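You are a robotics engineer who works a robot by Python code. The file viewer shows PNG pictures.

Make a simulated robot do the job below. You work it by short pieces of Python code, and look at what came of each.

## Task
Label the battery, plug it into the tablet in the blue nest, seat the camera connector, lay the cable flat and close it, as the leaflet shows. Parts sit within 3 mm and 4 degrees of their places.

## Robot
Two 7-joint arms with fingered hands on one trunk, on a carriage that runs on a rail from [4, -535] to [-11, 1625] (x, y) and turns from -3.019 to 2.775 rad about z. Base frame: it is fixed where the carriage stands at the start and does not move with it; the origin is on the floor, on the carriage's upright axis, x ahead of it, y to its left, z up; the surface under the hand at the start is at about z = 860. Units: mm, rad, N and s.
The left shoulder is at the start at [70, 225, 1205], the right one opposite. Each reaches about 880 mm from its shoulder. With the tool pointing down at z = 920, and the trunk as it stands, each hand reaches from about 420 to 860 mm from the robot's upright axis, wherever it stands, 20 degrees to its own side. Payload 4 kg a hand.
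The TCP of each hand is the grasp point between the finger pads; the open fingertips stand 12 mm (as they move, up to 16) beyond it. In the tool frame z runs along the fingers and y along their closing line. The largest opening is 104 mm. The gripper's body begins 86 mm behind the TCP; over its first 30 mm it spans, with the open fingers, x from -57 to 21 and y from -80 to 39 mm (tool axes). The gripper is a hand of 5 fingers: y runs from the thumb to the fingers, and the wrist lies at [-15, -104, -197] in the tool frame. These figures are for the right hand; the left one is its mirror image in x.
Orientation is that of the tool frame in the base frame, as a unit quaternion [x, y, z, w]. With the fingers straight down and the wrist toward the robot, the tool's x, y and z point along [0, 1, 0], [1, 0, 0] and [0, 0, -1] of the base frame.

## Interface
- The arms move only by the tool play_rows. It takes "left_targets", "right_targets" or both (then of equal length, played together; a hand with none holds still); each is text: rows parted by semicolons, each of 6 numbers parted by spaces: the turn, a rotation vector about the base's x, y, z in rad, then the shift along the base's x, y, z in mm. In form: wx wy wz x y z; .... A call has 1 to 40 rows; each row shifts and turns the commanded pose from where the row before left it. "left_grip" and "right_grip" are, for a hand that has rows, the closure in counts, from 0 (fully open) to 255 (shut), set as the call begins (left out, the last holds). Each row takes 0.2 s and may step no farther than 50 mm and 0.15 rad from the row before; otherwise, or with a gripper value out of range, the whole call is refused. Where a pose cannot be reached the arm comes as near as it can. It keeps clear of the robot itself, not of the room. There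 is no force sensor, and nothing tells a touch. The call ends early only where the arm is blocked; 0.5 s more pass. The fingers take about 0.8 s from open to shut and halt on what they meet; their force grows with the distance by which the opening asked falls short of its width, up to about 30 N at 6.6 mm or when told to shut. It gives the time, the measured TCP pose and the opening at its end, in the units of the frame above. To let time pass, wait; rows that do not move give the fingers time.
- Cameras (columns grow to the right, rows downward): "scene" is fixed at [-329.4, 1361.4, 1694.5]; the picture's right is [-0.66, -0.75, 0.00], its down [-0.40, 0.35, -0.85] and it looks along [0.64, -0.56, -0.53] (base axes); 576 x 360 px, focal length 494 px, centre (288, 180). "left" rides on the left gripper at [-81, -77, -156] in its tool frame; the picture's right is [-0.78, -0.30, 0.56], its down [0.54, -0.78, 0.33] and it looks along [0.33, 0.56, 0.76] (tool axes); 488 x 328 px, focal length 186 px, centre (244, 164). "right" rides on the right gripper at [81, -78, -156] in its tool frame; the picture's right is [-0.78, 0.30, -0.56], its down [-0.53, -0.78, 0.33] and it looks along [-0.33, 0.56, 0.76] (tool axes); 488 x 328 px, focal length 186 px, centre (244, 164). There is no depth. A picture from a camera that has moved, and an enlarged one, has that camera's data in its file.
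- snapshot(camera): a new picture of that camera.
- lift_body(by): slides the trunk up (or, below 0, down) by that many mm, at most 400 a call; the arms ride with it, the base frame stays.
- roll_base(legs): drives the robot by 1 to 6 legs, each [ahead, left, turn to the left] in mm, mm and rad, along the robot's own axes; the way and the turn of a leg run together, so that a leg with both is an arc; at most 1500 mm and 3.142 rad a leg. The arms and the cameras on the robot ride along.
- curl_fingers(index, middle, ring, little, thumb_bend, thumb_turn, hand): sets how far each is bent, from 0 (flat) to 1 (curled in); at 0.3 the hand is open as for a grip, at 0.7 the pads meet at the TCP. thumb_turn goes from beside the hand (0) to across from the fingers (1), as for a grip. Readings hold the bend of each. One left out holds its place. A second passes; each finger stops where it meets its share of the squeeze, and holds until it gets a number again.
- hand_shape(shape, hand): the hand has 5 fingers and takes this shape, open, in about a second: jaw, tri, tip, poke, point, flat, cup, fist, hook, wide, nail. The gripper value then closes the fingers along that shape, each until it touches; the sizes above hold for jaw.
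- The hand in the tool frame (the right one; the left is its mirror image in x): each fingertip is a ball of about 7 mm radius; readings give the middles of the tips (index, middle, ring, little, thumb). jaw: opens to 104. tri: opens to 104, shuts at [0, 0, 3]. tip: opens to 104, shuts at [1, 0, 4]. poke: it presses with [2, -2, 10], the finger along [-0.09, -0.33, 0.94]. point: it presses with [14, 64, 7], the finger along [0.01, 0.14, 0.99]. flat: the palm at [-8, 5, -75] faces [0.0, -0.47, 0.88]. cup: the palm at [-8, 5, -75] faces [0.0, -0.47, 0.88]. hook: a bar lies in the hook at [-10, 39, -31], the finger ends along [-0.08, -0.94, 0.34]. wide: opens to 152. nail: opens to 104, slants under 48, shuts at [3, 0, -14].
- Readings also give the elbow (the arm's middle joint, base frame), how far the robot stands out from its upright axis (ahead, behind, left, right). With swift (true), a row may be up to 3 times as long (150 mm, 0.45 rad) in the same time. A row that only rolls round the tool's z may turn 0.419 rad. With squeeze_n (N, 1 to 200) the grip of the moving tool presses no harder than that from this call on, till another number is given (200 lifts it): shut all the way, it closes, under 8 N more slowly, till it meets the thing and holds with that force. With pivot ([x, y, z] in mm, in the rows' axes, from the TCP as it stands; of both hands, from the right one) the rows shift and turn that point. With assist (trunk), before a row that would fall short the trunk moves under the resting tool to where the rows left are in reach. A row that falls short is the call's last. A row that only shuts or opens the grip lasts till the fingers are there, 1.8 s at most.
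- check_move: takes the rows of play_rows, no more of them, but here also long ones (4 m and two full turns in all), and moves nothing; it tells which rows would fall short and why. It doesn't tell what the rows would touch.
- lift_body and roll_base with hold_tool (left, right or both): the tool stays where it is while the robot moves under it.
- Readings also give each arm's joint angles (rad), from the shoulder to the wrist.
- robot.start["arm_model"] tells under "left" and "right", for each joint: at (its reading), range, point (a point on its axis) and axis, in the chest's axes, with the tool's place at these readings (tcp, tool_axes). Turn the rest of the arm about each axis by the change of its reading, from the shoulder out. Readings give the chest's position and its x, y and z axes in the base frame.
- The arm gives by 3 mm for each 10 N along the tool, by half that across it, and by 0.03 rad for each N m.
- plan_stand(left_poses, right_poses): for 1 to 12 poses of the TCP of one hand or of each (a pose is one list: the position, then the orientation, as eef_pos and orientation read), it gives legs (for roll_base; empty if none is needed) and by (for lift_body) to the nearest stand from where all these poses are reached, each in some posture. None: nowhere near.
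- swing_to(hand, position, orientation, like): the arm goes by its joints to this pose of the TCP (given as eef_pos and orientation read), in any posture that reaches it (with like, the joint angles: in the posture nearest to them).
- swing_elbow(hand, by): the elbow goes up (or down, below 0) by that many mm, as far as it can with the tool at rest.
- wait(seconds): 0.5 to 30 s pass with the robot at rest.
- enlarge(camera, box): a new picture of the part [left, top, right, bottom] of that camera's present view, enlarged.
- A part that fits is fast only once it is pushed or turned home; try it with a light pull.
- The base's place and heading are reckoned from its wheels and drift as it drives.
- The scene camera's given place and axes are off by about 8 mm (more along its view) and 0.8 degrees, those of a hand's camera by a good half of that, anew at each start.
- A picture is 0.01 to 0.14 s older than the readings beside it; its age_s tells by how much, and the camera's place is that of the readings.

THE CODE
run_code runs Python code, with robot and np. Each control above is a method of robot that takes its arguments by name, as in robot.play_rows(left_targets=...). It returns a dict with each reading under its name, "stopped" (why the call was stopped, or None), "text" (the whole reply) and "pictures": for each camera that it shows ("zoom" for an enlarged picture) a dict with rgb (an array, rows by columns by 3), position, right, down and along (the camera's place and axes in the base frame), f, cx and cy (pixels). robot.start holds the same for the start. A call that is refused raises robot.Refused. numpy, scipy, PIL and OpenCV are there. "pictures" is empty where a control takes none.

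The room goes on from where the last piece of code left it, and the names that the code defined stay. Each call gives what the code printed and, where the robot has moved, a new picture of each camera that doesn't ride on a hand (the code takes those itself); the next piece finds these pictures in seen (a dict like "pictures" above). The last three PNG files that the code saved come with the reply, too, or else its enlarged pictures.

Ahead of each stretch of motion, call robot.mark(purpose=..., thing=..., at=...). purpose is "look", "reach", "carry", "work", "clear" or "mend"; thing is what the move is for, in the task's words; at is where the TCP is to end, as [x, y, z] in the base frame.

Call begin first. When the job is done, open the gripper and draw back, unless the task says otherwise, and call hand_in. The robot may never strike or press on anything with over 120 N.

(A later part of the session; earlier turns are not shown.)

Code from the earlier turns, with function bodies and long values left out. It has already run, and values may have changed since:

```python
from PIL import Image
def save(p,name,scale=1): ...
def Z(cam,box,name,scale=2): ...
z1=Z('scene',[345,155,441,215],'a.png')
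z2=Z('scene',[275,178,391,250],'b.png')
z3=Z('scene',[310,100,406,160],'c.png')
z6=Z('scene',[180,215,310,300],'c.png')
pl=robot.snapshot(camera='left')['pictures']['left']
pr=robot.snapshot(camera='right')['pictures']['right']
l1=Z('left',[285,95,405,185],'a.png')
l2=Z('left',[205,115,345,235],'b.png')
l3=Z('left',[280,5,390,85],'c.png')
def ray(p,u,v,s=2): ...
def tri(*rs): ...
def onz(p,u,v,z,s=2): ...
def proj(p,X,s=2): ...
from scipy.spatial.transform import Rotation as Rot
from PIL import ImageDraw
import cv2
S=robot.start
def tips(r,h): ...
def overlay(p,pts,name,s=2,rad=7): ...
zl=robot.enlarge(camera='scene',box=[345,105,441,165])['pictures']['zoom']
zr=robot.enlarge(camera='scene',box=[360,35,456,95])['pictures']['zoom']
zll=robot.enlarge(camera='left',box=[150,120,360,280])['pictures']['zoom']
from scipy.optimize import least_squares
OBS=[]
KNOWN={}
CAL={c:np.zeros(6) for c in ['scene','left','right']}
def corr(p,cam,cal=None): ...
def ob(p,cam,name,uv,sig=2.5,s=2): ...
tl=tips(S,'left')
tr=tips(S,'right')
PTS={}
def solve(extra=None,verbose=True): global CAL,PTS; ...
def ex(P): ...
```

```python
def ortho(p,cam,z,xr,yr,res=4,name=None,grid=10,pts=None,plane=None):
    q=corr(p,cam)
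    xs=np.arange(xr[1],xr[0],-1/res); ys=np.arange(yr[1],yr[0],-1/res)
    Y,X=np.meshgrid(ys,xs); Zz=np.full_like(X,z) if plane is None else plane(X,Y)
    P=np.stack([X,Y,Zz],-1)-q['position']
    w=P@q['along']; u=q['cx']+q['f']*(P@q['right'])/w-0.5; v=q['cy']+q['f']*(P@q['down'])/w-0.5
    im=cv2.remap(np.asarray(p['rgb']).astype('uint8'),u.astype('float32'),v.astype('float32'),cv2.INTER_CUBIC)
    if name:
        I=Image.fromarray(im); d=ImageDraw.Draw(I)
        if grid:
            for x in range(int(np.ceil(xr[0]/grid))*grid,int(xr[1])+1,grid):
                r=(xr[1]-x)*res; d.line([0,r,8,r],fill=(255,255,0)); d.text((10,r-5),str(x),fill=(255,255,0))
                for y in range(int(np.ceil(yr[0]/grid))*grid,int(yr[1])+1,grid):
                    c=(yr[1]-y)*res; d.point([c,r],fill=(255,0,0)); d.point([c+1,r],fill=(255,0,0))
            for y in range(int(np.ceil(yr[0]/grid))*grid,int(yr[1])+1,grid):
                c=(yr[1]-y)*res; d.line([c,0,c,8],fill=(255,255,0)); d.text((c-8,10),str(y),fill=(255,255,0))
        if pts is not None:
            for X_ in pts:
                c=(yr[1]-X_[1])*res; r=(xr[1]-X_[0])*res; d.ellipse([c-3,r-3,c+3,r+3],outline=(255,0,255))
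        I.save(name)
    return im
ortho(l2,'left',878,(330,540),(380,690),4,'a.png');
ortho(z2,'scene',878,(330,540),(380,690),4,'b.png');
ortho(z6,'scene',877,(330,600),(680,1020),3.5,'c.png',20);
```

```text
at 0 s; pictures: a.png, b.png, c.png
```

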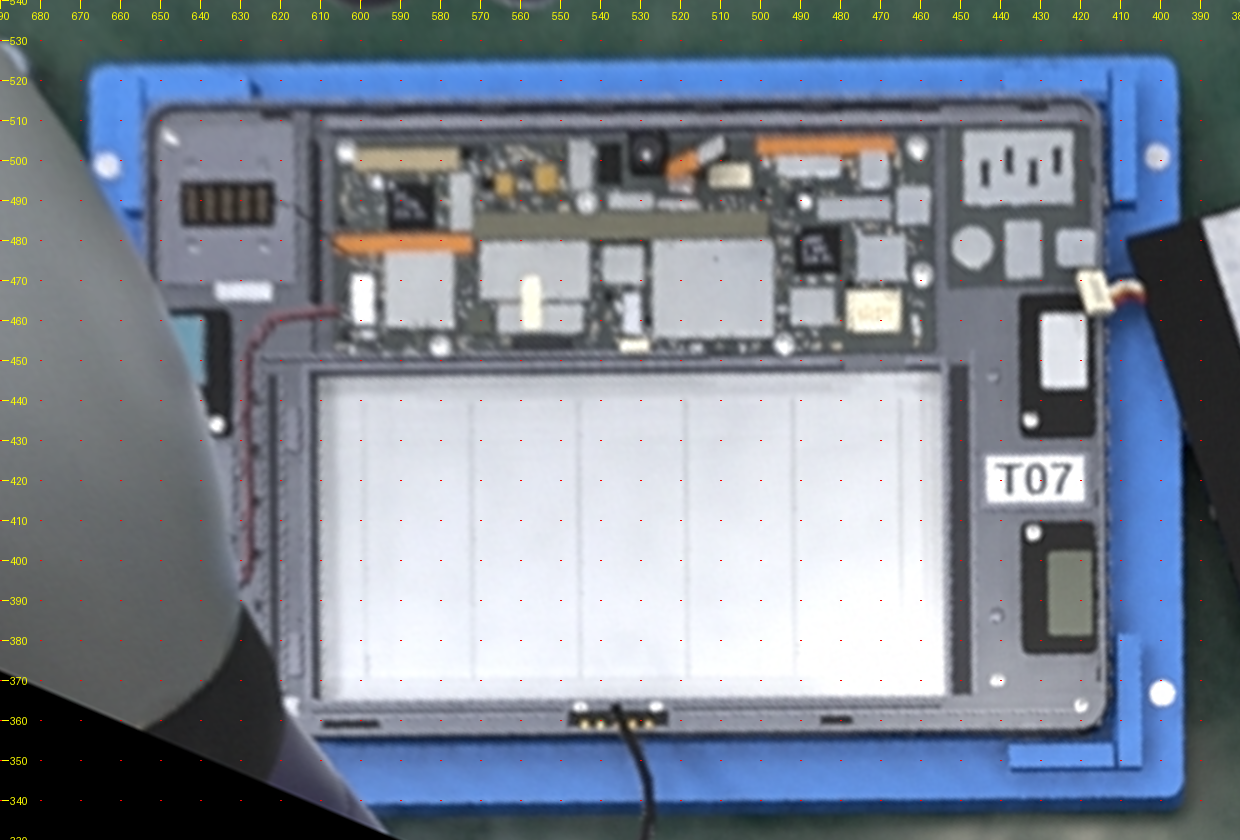

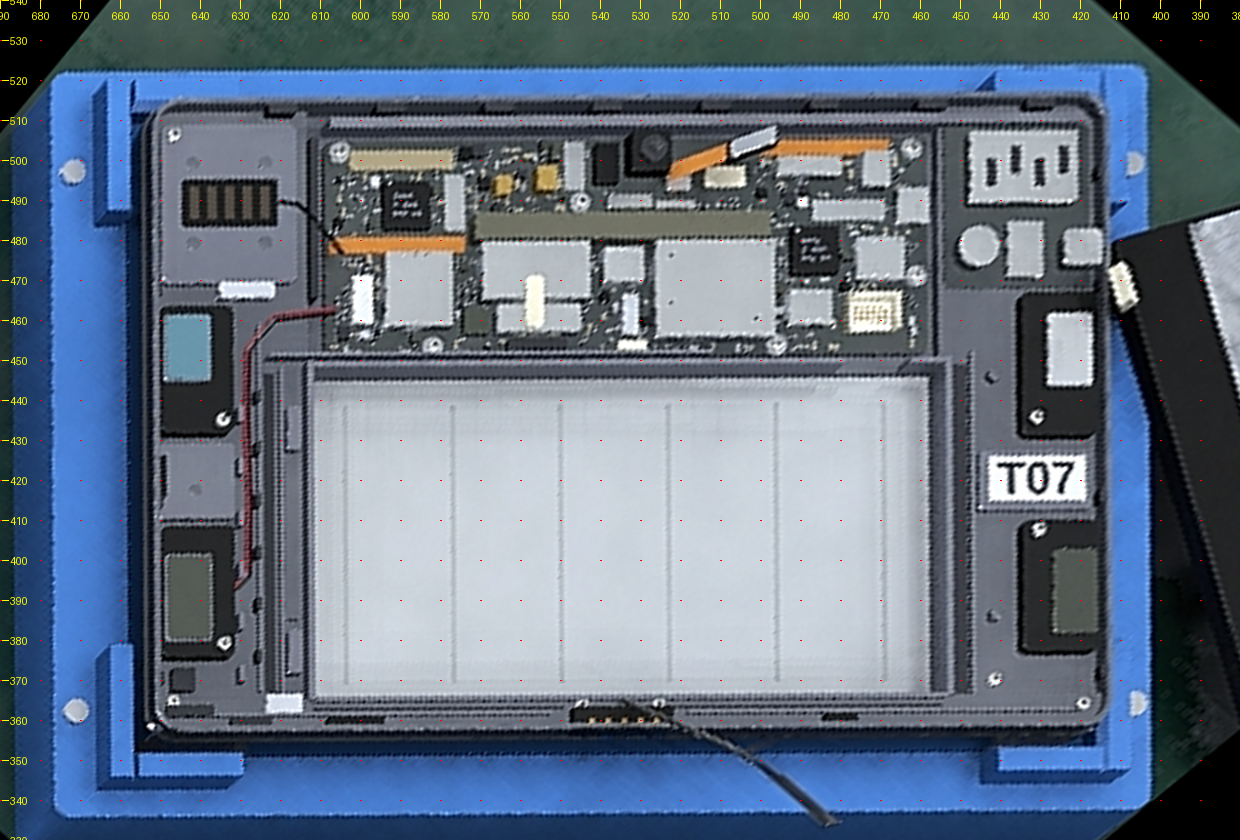

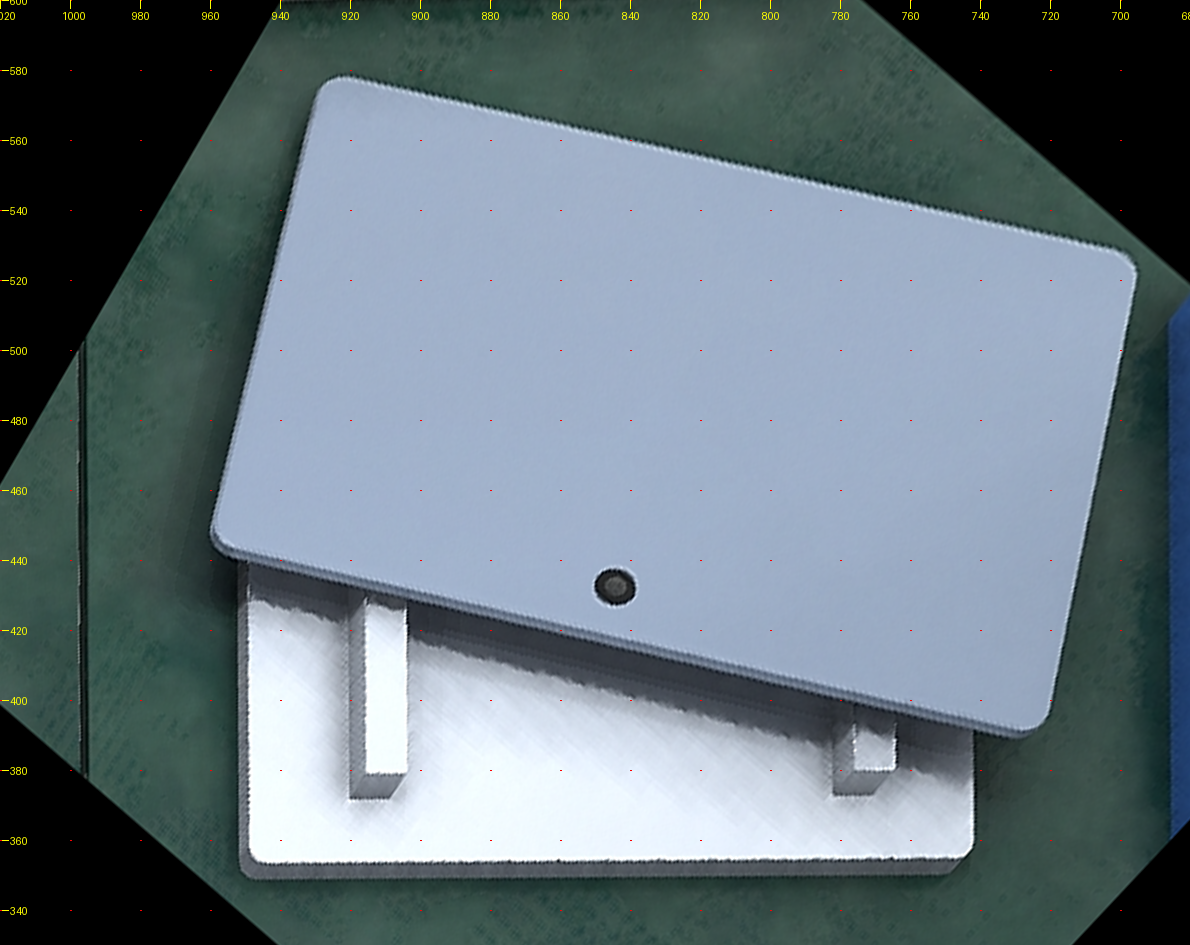

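```python
import time
l4=robot.enlarge(camera='left',box=[280,80,420,190])['pictures']['zoom']
ortho(l4,'left',870,(310,530),(240,440),5,'a.png');
ortho(z1,'scene',870,(310,530),(240,440),5,'b.png');
l5=Z('left',[140,215,230,285],'c.png')
```

```text
at 0 s; pictures: a.png, b.png, c.png
```

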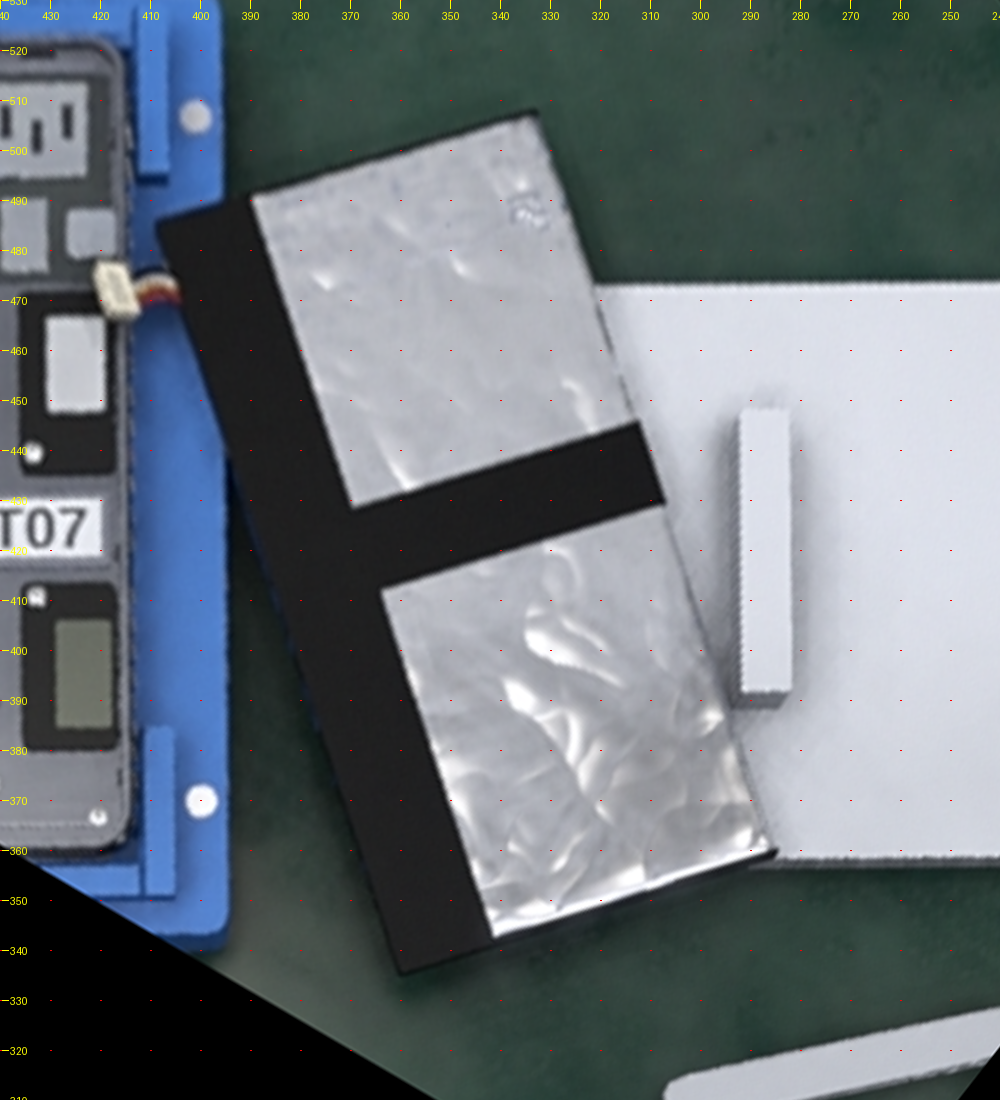

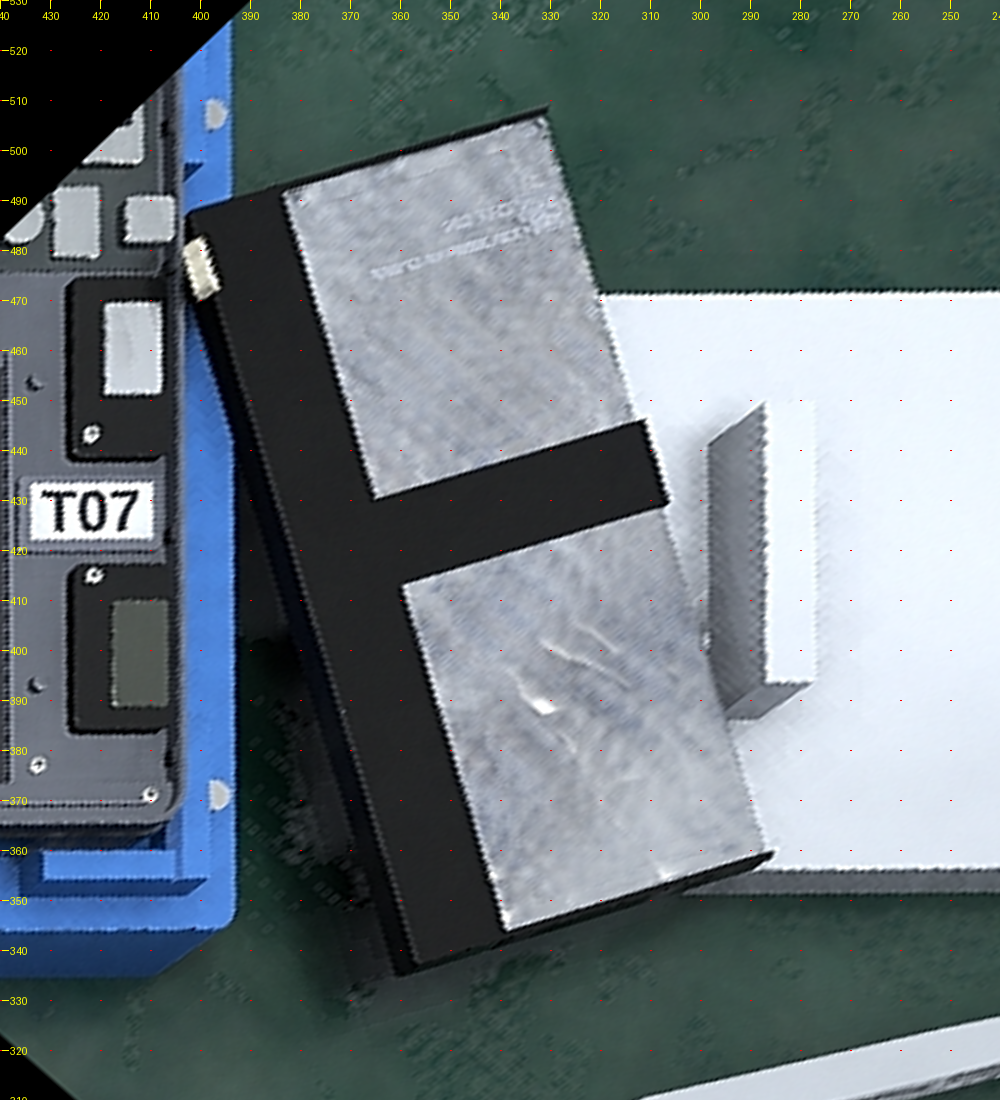

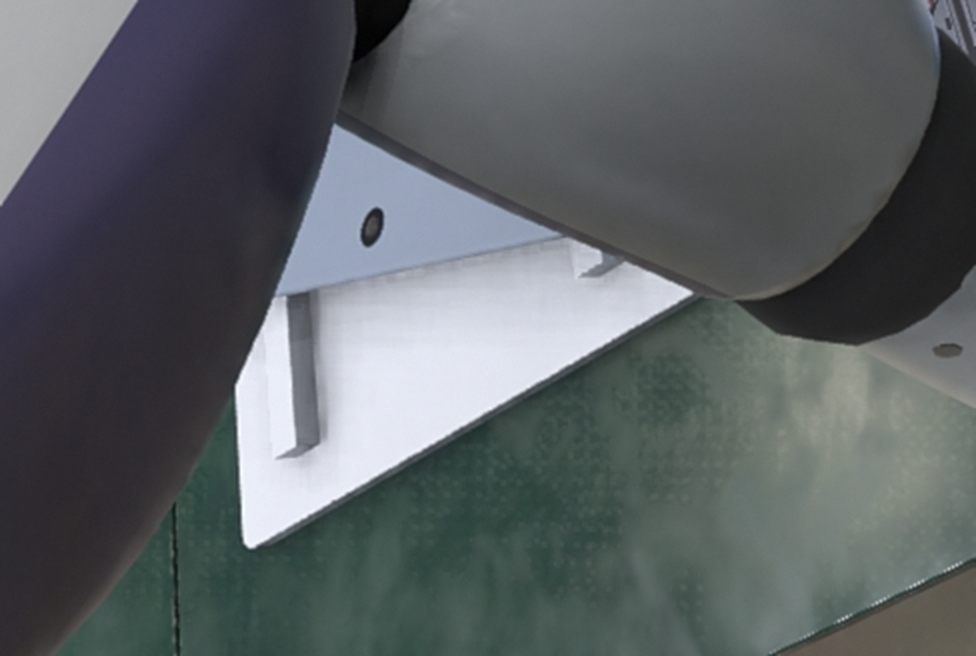

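```python
for n,a,b in [('hole',(583,358),(372,227)),('cbarL nr',(526,553),(297,446)),('cbarL nl',(491,572),(275,457)),('cplate nl',(445,681),(249,548))]:
    print(n,*tri(ray(corr(z6,'scene'),*a),ray(corr(l5,'left'),*b)))
# cover edges in z6 (top face outline)
E={'far':[(150,210),(400,126),(700,27)],'left':[(90,268),(140,372),(200,487)],'near':[(300,494),(600,385),(930,268)],'right':[(815,40),(890,133),(970,225)]}
q6=corr(z6,'scene')
def cover_fit(W,L):
    def f(x):
        R=Rot.from_rotvec(x[3:]).as_matrix(); c=x[:3]; res=[]
        for k,ps in E.items():
            for uv in ps:
                o,d=ray(q6,*uv); t=((c-o)@R[:,2])/(d@R[:,2]); P=R.T@(o+t*d-c)
                res.append({'far':P[0]-W/2,'near':P[0]+W/2,'left':P[1]-L/2,'right':P[1]+L/2}[k])
        return res
    s=least_squares(f,[490,830,875,0,0.1,-0.2]); R=Rot.from_rotvec(s.x[3:]).as_matrix()
    print(W,L,s.x[:3],np.degrees(s.x[3:]),np.round(s.fun,1))
    for a,b in [(-1,1),(-1,-1),(1,1),(1,-1)]: print(s.x[:3]+R@[a*W/2,b*L/2,0])
    o,d=ray(q6,583,358); t=((s.x[:3]-o)@R[:,2])/(d@R[:,2]); print('hole',o+t*d,R.T@(o+t*d-s.x[:3]))
    return s.x
cf=cover_fit(158,240)
AM=S['arm_model']
def fk(h,q,full=False):
    m=AM[h]; R=np.eye(3); t=np.zeros(3); pts=[]; axs=[]
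    for i in range(7):
        p=np.array(m['point'][i]); a=np.array(m['axis'][i]); a=a/np.linalg.norm(a)
        pts.append(R@p+t); axs.append(R@a)
        Ri=Rot.from_rotvec(a*(q[i]-m['at'][i])).as_matrix()
        t=t+R@(p-Ri@p); R=R@Ri
    P=R@np.array(m['tcp'])+t; Rt=R@np.array(m['tool_axes']).T
    return (P,Rt,np.array(pts),np.array(axs)) if full else (P,Rt)
def Rz(a): return Rot.from_rotvec([0,0,a]).as_matrix()
def ik(h,P,R,base,q0,it=150):
    # base=(y,heading,chest z)
    B=Rz(base[1]); Pc=B.T@(np.array(P,float)-[0,base[0],base[2]]); Rc=B.T@R
    rg=np.array(AM[h]['range']); q=np.array(q0,float); mid=rg.mean(1); hw=(rg[:,1]-rg[:,0])/2
    for k in range(it):
        p,r,pts,axs=fk(h,q,True)
        e=np.r_[(Pc-p)/300,Rot.from_matrix(Rc@r.T).as_rotvec()]
        J=np.vstack([np.cross(axs,p-pts).T/300,axs.T])
        Jp=J.T@np.linalg.inv(J@J.T+1e-3*np.eye(6))
        g=-0.15*((q-mid)/hw)**5
        dq=Jp@e+(np.eye(7)-Jp@J)@g*(k<it-15); n=np.abs(dq).max()
        if n>0.25: dq*=0.25/n
        q=np.clip(q+dq,rg[:,0]+0.02,rg[:,1]-0.02)
        if n<2e-4: break
    p,r,pts,axs=fk(h,q,True)
    err=np.linalg.norm(Pc-p)+300*np.linalg.norm(Rot.from_matrix(Rc@r.T).as_rotvec())
    return q,err,np.minimum(q-rg[:,0],rg[:,1]-q).min(),B@pts[3]+[0,base[0],base[2]]
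RD=np.array([[0,1,0],[1,0,0],[0,0,-1]],float).T
def down(yaw): return Rz(np.radians(yaw))@RD
def palmup(yaw,tilt):
    t=np.radians(tilt); z=np.array([np.cos(t),0,-np.sin(t)]); y=np.array([-np.sin(t),0,-np.cos(t)]); return Rz(np.radians(yaw))@np.array([np.cross(y,z),y,z]).T
print(Rot.from_matrix(down(0)).as_quat(), fk('left',AM['left']['at'])[0])
```

```text
hole [426.8 848.1 883.1] [0.3, 0.3]
cbarL nr [380.7 902.4 874.7] [0.4, 0.4]
cbarL nl [381.3 913.8 874.4] [0.4, 0.4]
cplate nl [363.5 942.1 865.4] [0.7, 0.7]
158 240 [495.5 821.3 868.6] [ -2.4   5.9 -15.5] [-0.3  0.3 -0.  -0.1  0.4 -0.3 -0.1  0.4 -0.3 -0.3  0.5 -0.2]
[451.5 958.1 869.7]
[388.  727.  882.7]
[602.9 915.6 854.4]
[539.4 684.5 867.4]
hole [435.1 842.6 874.5] [-64.1   4.2  -0. ]
[0.7 0.7 0.  0. ] [ 307.8  464.8 -104.1]
at 0 s; pictures: none, as the robot has not moved
```

```python
q5=corr(l5,'left')
def cover_fit2(W0,L0,sw=0.3):
    def f(x):
        R=Rot.from_rotvec(x[3:6]).as_matrix(); c=x[:3]; res=[]; W,L=x[6:8]
        def loc(q,uv):
            o,d=ray(q,*uv); t=((c-o)@R[:,2])/(d@R[:,2]); return R.T@(o+t*d-c)
        for k,ps in E.items():
            for uv in ps:
                P=loc(q6,uv); res.append({'far':P[0]-W/2,'near':P[0]+W/2,'left':P[1]-L/2,'right':P[1]+L/2}[k])
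        res+=list(loc(q6,(583,358))[:2]-loc(q5,(372,227))[:2])
        res+=[(W-W0)*sw,(L-L0)*sw]
        return res
    s=least_squares(f,[490,830,875,0,0.1,-0.2,W0,L0]); R=Rot.from_rotvec(s.x[3:6]).as_matrix(); W,L=s.x[6:]
    print(s.x[:3],np.degrees(s.x[3:6]),W,L,np.round(s.fun,1))
    for a,b in [(-1,1),(-1,-1),(1,1),(1,-1)]: print(s.x[:3]+R@[a*W/2,b*L/2,0])
    o,d=ray(q6,583,358); t=((s.x[:3]-o)@R[:,2])/(d@R[:,2]); print('hole',o+t*d,R.T@(o+t*d-s.x[:3]))
    return s.x
cf=cover_fit2(158,240); cf=cover_fit2(158,240,0.03)
z7=Z('scene',[185,235,265,300],'a.png'); z8=Z('scene',[240,215,320,275],'b.png')
```

```text
[487.4 826.6 876.7] [ -2.3   6.3 -15.6] 157.70927482959618 237.7300811010489 [-0.3  0.3 -0.  -0.2  0.3 -0.4 -0.1  0.4 -0.3 -0.4  0.6 -0.   0.7  0.3 -0.1 -0.7]
[443.5 962.3 878.2]
[380.4 733.5 891.3]
[594.5 919.8 862. ]
[531.4 690.9 875.1]
hole [427.2 848.  883. ] [-64.    4.2   0. ]
[486.4 827.2 877.6] [ -2.3   5.5 -15.3] 154.70281500361932 237.55493735247265 [-0.3  0.3 -0.  -0.2  0.4 -0.2 -0.1  0.4 -0.3 -0.3  0.5 -0.3  0.7  0.4 -0.1 -0.1]
[443.3 962.2 878.3]
[381.  733.3 890.7]
[591.7 921.1 864.5]
[529.5 692.2 876.9]
hole [427.2 848.  883. ] [-62.8   4.2  -0. ]
at 0 s; pictures: a.png, b.png
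```

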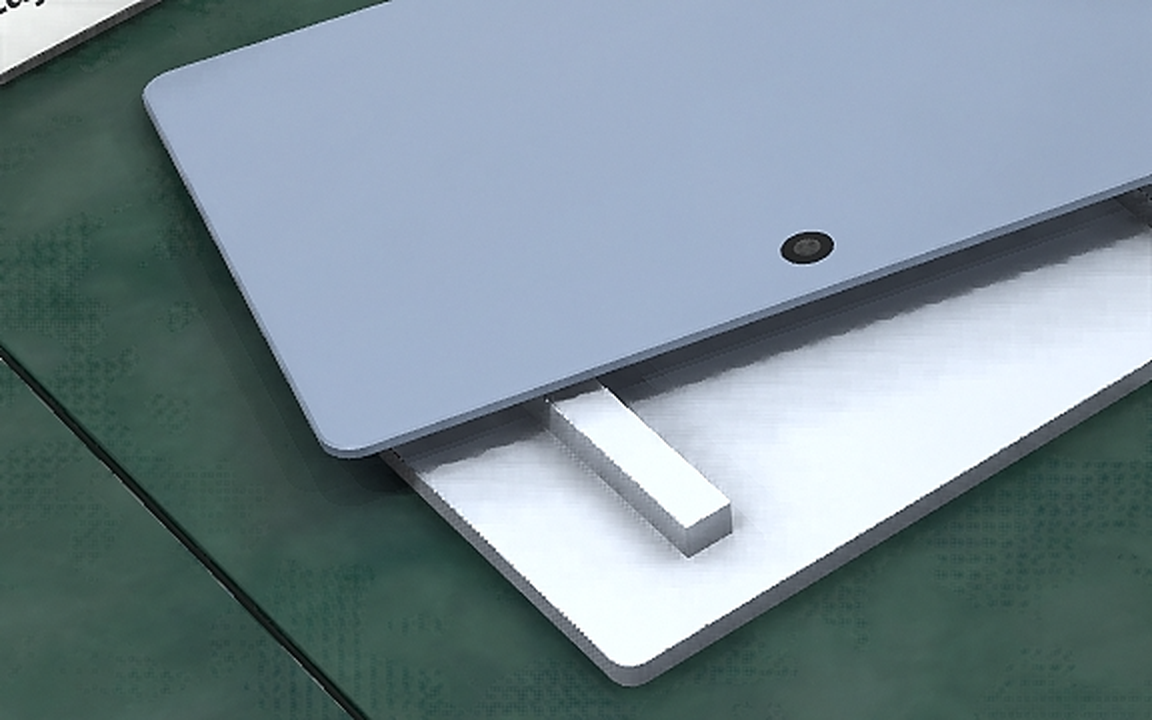

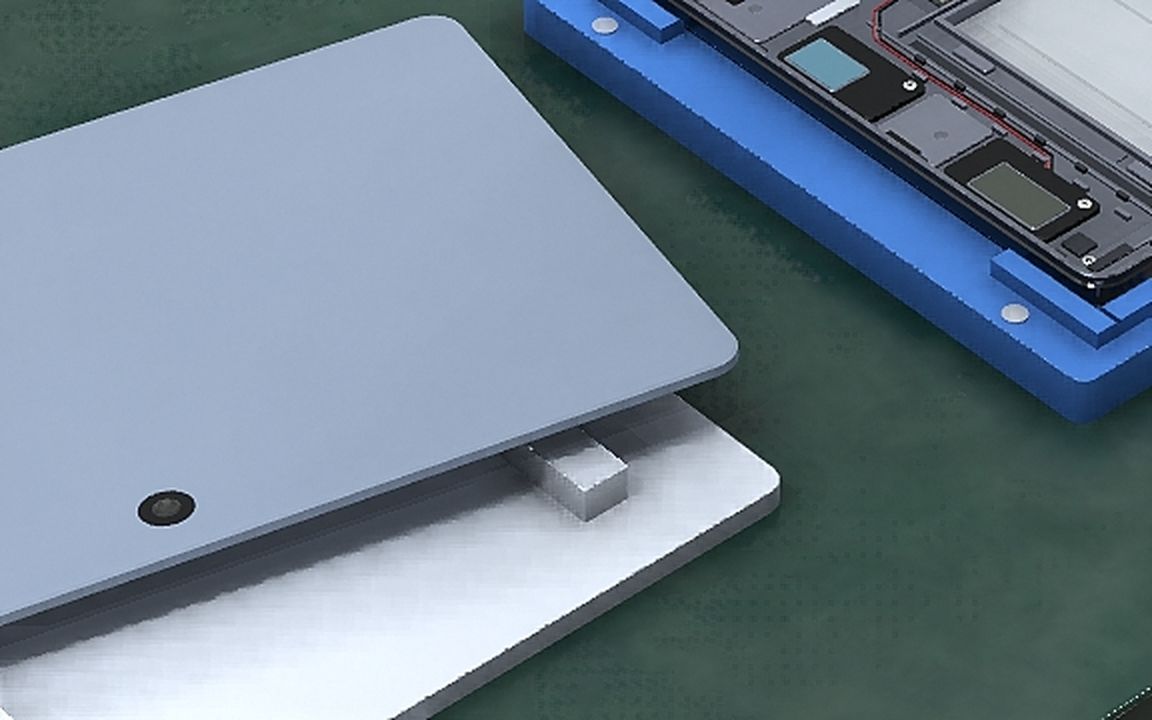

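```python
np.set_printoptions(precision=2,suppress=True,linewidth=170)
qL0=np.array(AM['left']['at']); qR0=np.array(AM['right']['at'])
def chain(h,poses,base,q0,pr=True):
    q=q0; out=[]
    for n,P,R in poses:
        q,e,m,el=ik(h,P,R,base,q); out.append((n,e,m))
        if pr: print('  ',n,q,'err %.1f m %.2f'%(e,m),el.round(0))
    return q,out
bat=[('pre',[380,400,1000],down(60)),('pick',[420,345,880],down(123)),('mid',[410,440,930],down(70)),('place',[407,530,892],down(15))]
for base in [(0,0,1205),(0,0.5,1205),(100,0.3,1305),(200,0.0,1305),(200,0.5,1305),(300,0,1405)]:
    print(base); chain('left',bat,base,qL0)
```

```text
(0, 0, 1205)
   pre [-0.25  1.98  0.05  2.45  1.08 -1.44  2.15] err 0.1 m 0.06 [ 124.  536. 1333.]
   pick [-1.07  2.55  0.4   1.91  1.81 -1.29  2.98] err 44.0 m 0.02 [ 329.  409. 1327.]
   mid [-0.65  1.99  0.19  2.24  0.97 -1.37  2.3 ] err 0.1 m 0.27 [ 171.  534. 1306.]
   place [ 0.19  1.9  -0.87  2.    0.77 -0.38  1.23] err 0.0 m 0.51 [  65.  551. 1302.]
(0, 0.5, 1205)
   pre [-1.07  2.55  0.95  2.07  1.18 -1.36  2.06] err 5.7 m 0.02 [  97.  511. 1335.]
   pick [-1.13  2.55  0.95  1.64  1.67 -1.57  2.98] err 342.1 m 0.02 [ 104.  515. 1318.]
   mid [-1.13  2.55  0.85  1.86  1.14 -1.28  2.19] err 91.9 m 0.02 [ 103.  516. 1316.]
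   place [-1.11  2.43  0.49  1.7   1.02 -0.32  1.21] err 0.1 m 0.04 [  66.  536. 1306.]
(100, 0.3, 1305)
   pre [-1.13  2.55  0.8   2.22  1.04 -1.43  2.58] err 102.7 m 0.02 [ 203.  586. 1415.]
   pick [-1.13  2.55  0.79  1.74  1.67 -1.35  2.98] err 324.1 m 0.02 [ 203.  586. 1415.]
   mid [-1.13  2.55  0.67  2.01  1.03 -1.29  2.69] err 195.0 m 0.02 [ 203.  587. 1413.]
   place [-1.13  2.49  0.26  1.92  0.09 -0.58  2.34] err 84.8 m 0.02 [ 185.  605. 1404.]
(200, 0.0, 1305)
   pre [-1.13  2.55  0.79  2.37  1.18 -1.56  2.96] err 98.3 m 0.02 [ 338.  604. 1415.]
   pick [-1.13  2.55  0.66  1.83  1.81 -1.2   2.98] err 270.2 m 0.02 [ 338.  606. 1413.]
   mid [-1.13  2.55  0.62  2.19  1.13 -1.4   2.98] err 146.3 m 0.02 [ 338.  606. 1413.]
   place [-1.13  2.3   0.14  2.22  0.06 -0.94  2.47] err 59.3 m 0.02 [ 286.  676. 1385.]
(200, 0.5, 1305)
   pre [-1.13  2.55  1.07  2.2   1.14 -1.59  2.73] err 390.3 m 0.02 [ 104.  714. 1420.]
   pick [-1.13  2.55  0.98  1.83  1.64 -1.43  2.98] err 473.9 m 0.02 [ 104.  715. 1418.]
   mid [-1.13  2.55  0.93  2.05  1.09 -1.49  2.83] err 448.5 m 0.02 [ 104.  715. 1418.]
   place [-1.13  2.55  0.61  1.99  0.36 -0.8   2.13] err 272.0 m 0.02 [ 101.  718. 1412.]
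(300, 0, 1405)
   pre [-1.13  2.55  0.88  2.25  1.15 -1.62  2.98] err 332.2 m 0.02 [ 338.  703. 1517.]
   pick [-1.13  2.55  0.72  1.78  1.68 -1.17  2.98] err 464.7 m 0.02 [ 338.  705. 1514.]
   mid [-1.13  2.55  0.77  2.1   1.1  -1.51  2.98] err 376.7 m 0.02 [ 338.  704. 1515.]
   place [-1.13  2.55  0.28  2.19  0.1  -1.24  2.81] err 386.0 m 0.02 [ 336.  711. 1509.]
at 0 s; pictures: none, as the robot has not moved
```

```python
print('leaflet TL',tri(ray(corr(S['pictures']['scene'],'scene'),197,96,1),ray(corr(pl,'left'),232,181)))
print('leaflet BR',tri(ray(corr(z3,'scene'),318,668),ray(corr(l3,'left'),196,575)))
print('small TR',tri(ray(corr(S['pictures']['scene'],'scene'),192,119,1),ray(corr(pl,'left'),228,220)))
print('small TL',tri(ray(corr(S['pictures']['scene'],'scene'),117.5,146,1),ray(corr(pl,'left'),155,305)))
def mix(R1,R2,t): return Rot.from_rotvec(t*Rot.from_matrix(R2@R1.T).as_rotvec()).as_matrix()@R1
bat=[('pre',[450,330,1000],down(60)),('pick',[420,345,880],down(123)),('mid',[410,440,930],down(70)),('place',[407,530,892],down(15))]
for base in [(450,0,1205),(550,0,1205),(550,0,1305),(550,0,1405),(650,0,1305),(650,-0.3,1305)]:
    print(base); q,_=chain('right',bat,base,qR0)
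    for sg in (1,-1):
        R0=down(15); R1=palmup(2,20)
        rv=Rot.from_matrix(R1@R0.T).as_rotvec(); a=np.linalg.norm(rv); 
        if sg<0: rv=rv/a*(a-2*np.pi)
        ps=[('t',np.array([450,450,1000])*(1-t)+np.array([520,223,960])*t,Rot.from_rotvec(rv*t).as_matrix()@R0) for t in np.linspace(0,1,9)]
        q2,o=chain('right',ps,base,q,False); print('  roll',rv,max(x[1] for x in o).round(1))
        if max(x[1] for x in o)<5: chain('right',[('lab',[565,223,921],palmup(2,20)),('m',[470,400,950],palmup(2,20)),('labpl',[378,566,895],palmup(0,30))],base,q2)
```

```text
leaflet TL (array([ 798.78,  723.53, 1136.03]), [13.2, 13.2])
leaflet BR (array([648.89, 306.04, 866.16]), [0.4, 0.4])
small TR (array([ 762.5 ,  766.98, 1106.84]), [0.4, 0.4])
small TL (array([ 759.2 ,  983.41, 1106.52]), [2.6, 2.6])
(450, 0, 1205)
   pre [ 1.56  1.02 -1.58  2.18 -1.68  0.91 -2.98] err 4.3 m 0.02 [ 266.  -54. 1203.]
   pick [ 0.83  0.55 -0.91  1.71 -1.55  1.6  -2.98] err 454.9 m 0.02 [ 298.   60. 1014.]
   mid [ 1.7   0.64 -1.98  2.16 -1.97  0.63 -2.66] err 0.0 m 0.34 [ 352.   37. 1234.]
   place [ 1.62  0.1  -1.99  2.06 -2.39  1.35 -1.22] err 0.1 m 0.45 [ 410.  210. 1212.]
  roll [-1.68 -0.25  2.42] 387.1
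  roll [ 1.9   0.28 -2.72] 0.1
   lab [ 1.2   0.98 -1.53  2.1  -2.42  1.21  1.23] err 0.1 m 0.42 [ 263.  -46. 1132.]
   m [ 1.58  0.4  -1.9   2.24 -2.33  1.49  1.93] err 0.1 m 0.27 [ 390.  109. 1202.]
   labpl [ 1.48 -0.18 -1.89  1.88 -2.1   1.53  2.16] err 0.1 m 0.22 [ 399.  305. 1169.]
(550, 0, 1205)
   pre [ 1.02  1.22 -0.95  2.13 -1.54  1.11 -2.98] err 130.8 m 0.02 [ 188.   11. 1146.]
   pick [ 0.7   0.67 -0.68  1.69 -1.55  1.76 -2.98] err 516.3 m 0.02 [ 259.  124. 1006.]
   mid [ 1.78  0.95 -2.1   2.23 -1.73  0.57 -2.98] err 31.0 m 0.02 [ 278.   58. 1240.]
   place [ 1.49  0.47 -1.93  2.28 -2.54  1.39 -1.4 ] err 0.1 m 0.23 [ 380.  187. 1174.]
  roll [-1.68 -0.25  2.42] 579.0
  roll [ 1.9   0.28 -2.72] 0.1
   lab [ 0.96  1.21 -1.24  2.05 -2.33  1.07  0.94] err 0.0 m 0.46 [ 186.   13. 1132.]
   m [ 1.39  0.81 -1.75  2.39 -2.46  1.48  1.64] err 0.1 m 0.12 [ 314.   92. 1158.]
   labpl [ 1.49  0.1  -1.94  2.18 -2.19  1.54  2.19] err 0.1 m 0.33 [ 409.  311. 1172.]
(550, 0, 1305)
   pre [ 1.35  1.24 -1.66  2.07 -1.61  0.72 -2.98] err 148.3 m 0.02 [ 196.   10. 1275.]
   pick [ 0.72  0.67 -0.93  1.47 -1.56  1.52 -2.98] err 587.9 m 0.02 [ 261.  128. 1104.]
   mid [ 1.71  0.79 -2.37  2.1  -2.18  0.3  -2.73] err 0.1 m 0.20 [ 319.   94. 1324.]
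   place [ 1.23  0.46 -1.99  2.11 -2.82  1.31 -1.41] err 0.1 m 0.05 [ 362.  190. 1194.]
  roll [-1.68 -0.25  2.42] 611.8
  roll [ 1.9   0.28 -2.72] 0.1
   lab [ 0.62  1.09 -1.08  1.89 -2.54  0.94  0.92] err 0.0 m 0.32 [ 178.   32. 1169.]
   m [ 1.08  0.79 -1.75  2.24 -2.76  1.38  1.61] err 0.1 m 0.10 [ 292.   98. 1183.]
   labpl [ 1.2   0.13 -2.02  2.01 -2.49  1.51  2.09] err 0.1 m 0.37 [ 383.  299. 1174.]
(550, 0, 1405)
   pre [ 1.9   0.86 -2.55  1.96 -2.36  0.   -2.51] err 156.2 m 0.02 [ 295.   76. 1463.]
   pick [ 1.62  0.42 -2.55  1.44 -2.84 -0.73 -2.57] err 300.3 m 0.02 [ 385.  197. 1402.]
   mid [ 1.37  0.75 -2.25  1.88 -2.42  0.25 -2.68] err 0.1 m 0.32 [ 322.  106. 1340.]
   place [ 1.27  0.26 -2.33  1.85 -2.84  1.12 -1.07] err 46.3 m 0.02 [ 383.  252. 1293.]
  roll [-1.68 -0.25  2.42] 611.8
  roll [ 1.9   0.28 -2.72] 34.5
(650, 0, 1305)
   pre [ 0.38  1.25 -0.49  1.91 -1.49  1.05 -2.98] err 284.6 m 0.02 [ 129.  105. 1204.]
   pick [ 0.68  0.74 -0.79  1.31 -1.56  1.64 -2.98] err 668.7 m 0.02 [ 244.  206. 1111.]
   mid [ 1.2   1.2  -1.71  2.04 -1.61  0.61 -2.98] err 226.4 m 0.02 [ 200.  115. 1251.]
   place [ 0.92  0.86 -1.66  2.22 -2.84  1.2  -1.77] err 37.4 m 0.02 [ 258.  180. 1160.]
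  roll [-1.68 -0.25  2.42] 906.7
  roll [ 1.9   0.28 -2.72] 0.1
   lab [ 0.37  1.2  -0.77  1.76 -2.32  0.79  0.59] err 0.0 m 0.54 [ 133.  114. 1182.]
   m [ 0.56  1.09 -1.15  2.27 -2.76  1.22  1.21] err 0.0 m 0.10 [ 168.  131. 1163.]
   labpl [ 1.1   0.49 -1.97  2.22 -2.67  1.51  1.94] err 0.1 m 0.19 [ 342.  280. 1159.]
(650, -0.3, 1305)
   pre [ 0.95  0.83 -1.    1.67 -1.56  1.18 -2.98] err 293.5 m 0.02 [ 123.  125. 1173.]
   pick [ 1.01  0.27 -1.13  0.8  -1.56  1.66 -2.98] err 737.7 m 0.02 [ 252.  259. 1135.]
   mid [ 1.14  0.76 -1.54  1.8  -1.58  0.82 -2.98] err 264.0 m 0.02 [ 161.  134. 1197.]
   place [ 1.1   0.51 -1.79  2.02 -2.77  1.1  -1.88] err 0.1 m 0.09 [ 215.  191. 1163.]
  roll [-1.68 -0.25  2.42] 612.7
  roll [ 1.9   0.28 -2.72] 0.1
   lab [ 1.01  0.84 -1.41  1.54 -2.23  0.78  0.54] err 0.0 m 0.63 [ 128.  125. 1179.]
   m [ 1.02  0.74 -1.57  2.07 -2.64  1.17  1.17] err 0.1 m 0.22 [ 151.  142. 1167.]
   labpl [ 1.18  0.21 -1.99  2.04 -2.56  1.4   1.77] err 0.1 m 0.30 [ 279.  272. 1169.]
at 0 s; pictures: none, as the robot has not moved
```

```python
def okrun(h,poses,base,q0):
    q=q0; worst=9; E=0; qs=[]
    for n,P,R in poses:
        q,e,m,el=ik(h,P,R,base,q,60); E=max(E,e); worst=min(worst,m); qs.append(q)
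        if e>5: break
    return E,worst,qs
def interp(P0,R0,P1,R1,n,rv=None):
    if rv is None: rv=Rot.from_matrix(R1@R0.T).as_rotvec()
    return [('t',np.array(P0)*(1-t)+np.array(P1)*t,Rot.from_rotvec(rv*t).as_matrix()@R0) for t in np.linspace(0,1,n+1)[1:]]
for y in (-100,0,100,200,300):
  for hd in (0.4,0.6,0.8,1.0,1.2):
    base=(y,hd,1205); B=Rz(hd)
    P0=B@np.array([616,28,1093])+[0,y,0]; R0=down(np.degrees(hd))
    ps=interp(P0,R0,[420,345,880],down(123),3)+interp([420,345,900],down(123),[407,530,892],down(15),3)
    E,w,qs=okrun('right',ps,base,qR0)
    if E<5: print('R',base,round(w,2),qs[2],qs[-1])
```

```text
at 0 s; pictures: none, as the robot has not moved
```

```python
rng=np.random.default_rng(0)
def branches(h,P,R,base,n=14):
    rg=np.array(AM[h]['range']); out=[]
    for k in range(n):
        q,e,m,el=ik(h,P,R,base,rng.uniform(rg[:,0],rg[:,1]),70)
        if e<2 and not any(np.abs(q-o[0]).max()<0.6 for o in out): out.append((q,m,el))
    return out
t0=time.time()
for h in ('right','left'):
  for base in [(0,0,1205),(0,0.9,1205),(-200,0.9,1205),(250,0.4,1205),(500,0,1205)]:
    print(h,base)
    for q,m,el in branches(h,[420,345,880],down(123),base,10):
        E,w,qs=okrun(h,interp([420,345,900],down(123),[407,530,892],down(15),3),base,q)
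        print('   ',q,round(m,2),el.round(0),'| place err %.0f m %.2f'%(E,w),qs[-1])
print(time.time()-t0)
```

```text
right (0, 0, 1205)
right (0, 0.9, 1205)
    [ 0.67  0.58 -0.67  1.72  1.2  -1.34 -0.55] 0.66 [478. -42. 987.] | place err 0 m 0.36 [ 1.19 -0.02 -1.29  1.04  0.45 -1.65  1.6 ]
    [ 1.88  0.6  -2.43  1.72 -0.71  0.31  2.26] 0.13 [ 535.   21. 1279.] | place err 0 m 0.40 [ 1.34  0.   -1.55  1.04  0.72 -1.56  1.73]
right (-200, 0.9, 1205)
    [ 1.14  0.09 -0.94  0.77 -1.83  1.15  2.33] 0.49 [ 427.  -49. 1073.] | place err 9 m 0.02 [ 1.08 -0.14 -0.59  0.72 -2.6   1.09  2.98]
right (250, 0.4, 1205)
    [ 0.85  0.73 -1.07  1.92 -1.63  1.24  2.38] 0.59 [ 425.  -46. 1038.] | place err 198 m 0.02 [ 0.24 -0.15 -0.56  2.07 -2.84  1.67  2.98]
    [ 1.34  0.8  -1.68  1.92  1.77 -0.87 -0.8 ] 0.59 [ 466.  -47. 1145.] | place err 0 m 0.32 [ 1.29  0.05 -1.65  1.72  0.66 -1.69  1.81]
right (500, 0, 1205)
    [ 1.17  0.89 -1.43  1.81 -1.22  1.27  1.79] 0.7 [ 283.   24. 1118.] | place err 368 m 0.02 [-0.02 -0.18 -0.65  2.36 -2.84  1.69  2.98]
    [ 1.14  0.88 -1.4   1.81  1.9  -1.29 -1.35] 0.7 [ 281.   24. 1112.] | place err 0 m 0.28 [ 1.08  0.36 -1.53  2.18  0.47 -1.65  1.44]
left (0, 0, 1205)
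    [ 1.65  0.91 -2.07  1.91 -1.67  1.79  0.01] 0.22 [ 292.  483. 1213.] | place err 0 m 0.22 [ 0.75  1.81 -1.28  2.   -2.22  0.52 -2.2 ]
left (0, 0.9, 1205)
    [ 1.28 -0.36 -1.58  0.89  0.9  -1.98  2.44] 0.02 [ 160.  343. 1115.] | place err 0 m 0.33 [ 1.25  0.35 -1.4   1.28  1.07 -0.92  0.34]
left (-200, 0.9, 1205)
left (250, 0.4, 1205)
    [ 1.59 -0.29 -2.    1.26 -1.34  1.8   0.11] 0.12 [ 317.  505. 1202.] | place err 0 m 0.30 [ 1.45  0.72 -1.84  2.16 -2.51  1.25 -1.61]
left (500, 0, 1205)
6.370546579360962
at 0 s; pictures: none, as the robot has not moved
```

```python
base=(480,0,1205)
qpre,e,m,el=ik('right',[420,345,1010],down(123),base,[1.14,0.88,-1.4,1.81,1.9,-1.29,-1.35]); print(qpre,e,m,el)
chain('right',[('pick',[420,345,880],down(123)),('mid',[410,440,930],down(70)),('place',[407,530,892],down(15)),('up',[430,480,980],down(15))],base,qpre)
for t in np.linspace(0,1,11):
    p,r,pts,axs=fk('right',qR0*(1-t)+qpre*t,True); print(round(t,1),(p+[0,0,1205]).round(0),(pts[3]+[0,0,1205]).round(0),r[:,2])
for dy in (400,450,480,520):
    base=(dy,0,1205); print(dy)
    chain('right',[('lab',[565,223,921],palmup(2,20)),('m',[470,400,950],palmup(2,20)),('labpl',[378,566,895],palmup(0,30))],base,[1.2,1,-1.5,2.1,0.7,-1.2,-1.9])
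    chain('left',[('labpress',[430,570,890],down(-60)),('plug',[461,471,890],down(-45)),('cable',[340,530,890],down(-45))],base,qL0)
```

```text
[ 1.33  0.86 -1.26  1.89  2.05 -1.46 -1.13] 0.020752657264642874 0.5440191947245114 [ 301.98   10.84 1154.65]
   pick [ 1.04  0.82 -1.27  1.81  1.82 -1.35 -1.28] err 0.0 m 0.66 [ 285.   19. 1087.]
   mid [ 1.07  0.77 -1.27  2.19  1.16 -1.08  0.14] err 0.0 m 0.32 [ 298.   32. 1086.]
   place [ 1.26  0.29 -1.69  2.13  0.56 -1.58  1.6 ] err 0.0 m 0.38 [ 385.  177. 1101.]
   up [ 1.59  0.45 -1.69  2.25  0.87 -1.47  1.6 ] err 0.0 m 0.27 [ 384.  124. 1210.]
0.0 [ 616.   28. 1094.] [ 395. -285. 1286.] [ 0.  0. -1.]
0.1 [ 548.   99. 1090.] [ 394. -306. 1270.] [-0.34  0.42 -0.84]
0.2 [ 502.  150. 1146.] [ 392. -326. 1254.] [-0.53  0.74 -0.41]
0.3 [ 505.  165. 1230.] [ 387. -346. 1238.] [-0.45  0.89  0.13]
0.4 [ 556.  138. 1295.] [ 380. -365. 1223.] [-0.1   0.83  0.56]
0.5 [ 630.   82. 1307.] [ 371. -384. 1209.] [0.39 0.61 0.69]
0.6 [ 688.   15. 1256.] [ 360. -403. 1195.] [0.81 0.35 0.47]
0.7 [ 696.  -42. 1163.] [ 348. -421. 1183.] [0.99 0.14 0.01]
0.8 [ 642.  -81. 1069.] [ 334. -438. 1172.] [ 0.86  0.03 -0.5 ]
0.9 [ 539. -108. 1012.] [ 319. -454. 1162.] [ 0.49  0.   -0.87]
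1.0 [ 420. -135. 1010.] [ 302. -469. 1155.] [ 0.  0. -1.]
400
   lab [ 1.22  0.84 -1.55  2.08  0.69 -1.3  -1.82] err 0.0 m 0.43 [ 298.  -64. 1122.]
   m [ 1.57  0.24 -1.87  2.13  0.86 -1.52 -1.18] err 0.0 m 0.38 [ 405.  112. 1200.]
   labpl [ 1.38 -0.29 -1.82  1.71  1.01 -1.59 -1.08] err 0.1 m 0.11 [ 384.  291. 1141.]
   labpress [-1.01  2.34  0.42  2.17  0.98 -0.14  0.62] err 0.0 m 0.14 [ 285.  863. 1319.]
   plug [-1.13  2.55  0.69  2.13  0.58 -0.49  1.45] err 58.7 m 0.02 [ 338.  805. 1314.]
   cable [-1.11  2.39  0.46  2.49  0.18 -0.69  1.65] err 29.1 m 0.02 [ 305.  851. 1302.]
450
   lab [ 1.19  0.98 -1.51  2.09  0.72 -1.22 -1.92] err 0.0 m 0.42 [ 262.  -46. 1130.]
   m [ 1.52  0.42 -1.85  2.24  0.79 -1.53 -1.26] err 0.0 m 0.27 [ 388.  104. 1185.]
   labpl [ 1.44 -0.17 -1.87  1.88  1.02 -1.56 -1.01] err 0.0 m 0.23 [ 398.  301. 1157.]
   labpress [-1.1   2.45  0.55  2.18  0.7  -0.24  1.  ] err 0.1 m 0.06 [ 317.  884. 1313.]
   plug [-1.13  2.55  0.81  2.11  0.64 -0.58  1.46] err 149.1 m 0.02 [ 338.  854. 1316.]
   cable [-1.13  2.55  0.6   2.49  0.24 -0.81  1.78] err 59.5 m 0.02 [ 338.  856. 1312.]
480
   lab [ 1.17  1.06 -1.49  2.09  0.74 -1.16 -1.98] err 0.0 m 0.42 [ 240.  -32. 1135.]
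   m [ 1.48  0.54 -1.81  2.3   0.75 -1.54 -1.33] err 0.0 m 0.22 [ 370.   98. 1172.]
   labpl [ 1.47 -0.1  -1.89  1.98  1.01 -1.55 -0.98] err 0.0 m 0.30 [ 404.  307. 1165.]
   labpress [-1.13  2.52  0.61  2.17  0.64 -0.29  1.12] err 4.2 m 0.02 [ 334.  892. 1311.]
   plug [-1.13  2.55  0.86  2.1   0.66 -0.63  1.48] err 201.6 m 0.02 [ 338.  883. 1316.]
   cable [-1.13  2.55  0.71  2.49  0.32 -0.87  1.78] err 115.1 m 0.02 [ 338.  885. 1314.]
520
   lab [ 1.15  1.16 -1.46  2.08  0.78 -1.08 -2.08] err 0.0 m 0.44 [ 212.   -9. 1144.]
   m [ 1.39  0.7  -1.74  2.36  0.7  -1.53 -1.45] err 0.0 m 0.15 [ 339.   92. 1154.]
   labpl [ 1.49  0.01 -1.92  2.1   0.98 -1.53 -0.95] err 0.0 m 0.41 [ 409.  311. 1172.]
   labpress [-1.13  2.55  0.71  2.15  0.66 -0.37  1.18] err 69.4 m 0.02 [ 338.  925. 1314.]
   plug [-1.13  2.55  0.93  2.08  0.68 -0.69  1.51] err 270.2 m 0.02 [ 338.  923. 1318.]
   cable [-1.13  2.55  0.82  2.47  0.4  -0.95  1.79] err 194.2 m 0.02 [ 338.  924. 1316.]
at 0 s; pictures: none, as the robot has not moved
```

```python
LAST=dict(S)
def st(r,show=True):
    global LAST
    LAST=r
    if show:
        print('t',r['time_s'],'stopped',r['stopped'])
        for h in ('left','right'):
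            if h+'_eef_pos' in r: print(h,r[h+'_eef_pos'],r[h+'_orientation'],'gap',r[h+'_finger_gap'],'q',r[h+'_joint angles'])
    return r
def quat(R): return [float(v) for v in Rot.from_matrix(R).as_quat()]
robot.mark(purpose='reach',thing='battery',at=[420,345,1010])
r=st(robot.swing_to(hand='right',position=[420,-135,1010],orientation=quat(down(123)),like=[float(v) for v in qpre]))
print(r['text'])
```

```text
t 5.6 stopped None
left [308.3, 465.2, 1100.3] [0.707, 0.707, 0.001, -0.001] gap 103.7 q [-0.735, 1.035, 1.435, 2.314, 1.518, -1.658, 0.209]
right [420.1, -135.0, 1010.5] [-0.285, 0.958, 0.001, 0.001] gap 103.9 q [1.302, 0.852, -1.22, 1.894, 2.032, -1.48, -1.119]
time_s: 5.6
left_eef_pos: [308.3, 465.2, 1100.3]
left_orientation: [0.707, 0.707, 0.001, -0.001]
left_finger_gap: 103.7
left_shape: jaw
left_bend: [0.3, 0.3, 0.3, 0.3, 0.3, 0.97]
left_fingertips: [[-5.4, 57.8, 2.8], [10.5, 59.1, 4.5], [27.7, 60.3, 0.3], [42.8, 56.3, -18.7], [-0.5, -58.9, 1.8]]
left_joint angles: [-0.735, 1.035, 1.435, 2.314, 1.518, -1.658, 0.209]
left_elbow: [-30.5, 528.8, 1090.4]
right_eef_pos: [420.1, -135.0, 1010.5]
right_orientation: [-0.285, 0.958, 0.001, 0.001]
right_finger_gap: 103.9
right_shape: jaw
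right_bend: [0.3, 0.3, 0.3, 0.3, 0.3, 0.97]
right_fingertips: [[6.4, 57.8, 3.0], [-11.3, 60.2, 3.4], [-28.4, 58.9, -0.3], [-43.4, 56.8, -18.7], [-0.4, -59.3, 1.8]]
right_joint angles: [1.302, 0.852, -1.22, 1.894, 2.032, -1.48, -1.119]
right_elbow: [300.4, -470.4, 1148.8]
trunk travel left (down, up): [-700.0, 240.0]
robot x, y, heading: [-0.7, -5.2, -0.002]
stands out: [549.0, 228.0, 1846.0, 756.0]
chest position: [-0.8, 0.6, 1205.1]
chest axes: [[1.0, 0.0, 0.0001], [0.0, 1.0, 0.0], [-0.0001, 0.0, 1.0]]
at 6 s; pictures: scene
```

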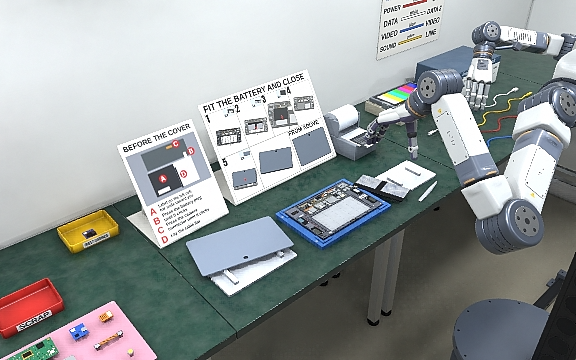

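```python
def snap(cam,name=None,scale=2):
    p=robot.snapshot(camera=cam)['pictures'][cam]
    if name: save(p,name,scale)
    return p
pr1=snap('right')
r=st(robot.roll_base(legs=[[0,480,0]])); print(r['robot x, y, heading'],r['chest position'],r['chest axes'])
S2=r
pr2=snap('right','a.png'); pl2=snap('left','b.png')
```

```text
t 8.6 stopped None
left [304.1, 943.5, 1102.1] [0.708, 0.706, 0.002, -0.001] gap 103.7 q [-0.735, 1.035, 1.435, 2.314, 1.518, -1.658, 0.209]
right [415.9, 342.9, 1009.5] [-0.284, 0.959, 0.001, 0.002] gap 103.9 q [1.304, 0.852, -1.22, 1.892, 2.03, -1.48, -1.119]
[-3.7, 478.2, -0.001] [-3.8, 478.5, 1205.8] [[1.0, -0.0008, 0.0002], [0.0008, 1.0, 0.0012], [-0.0002, -0.0012, 1.0]]
at 9 s; pictures: scene, a.png, b.png
```

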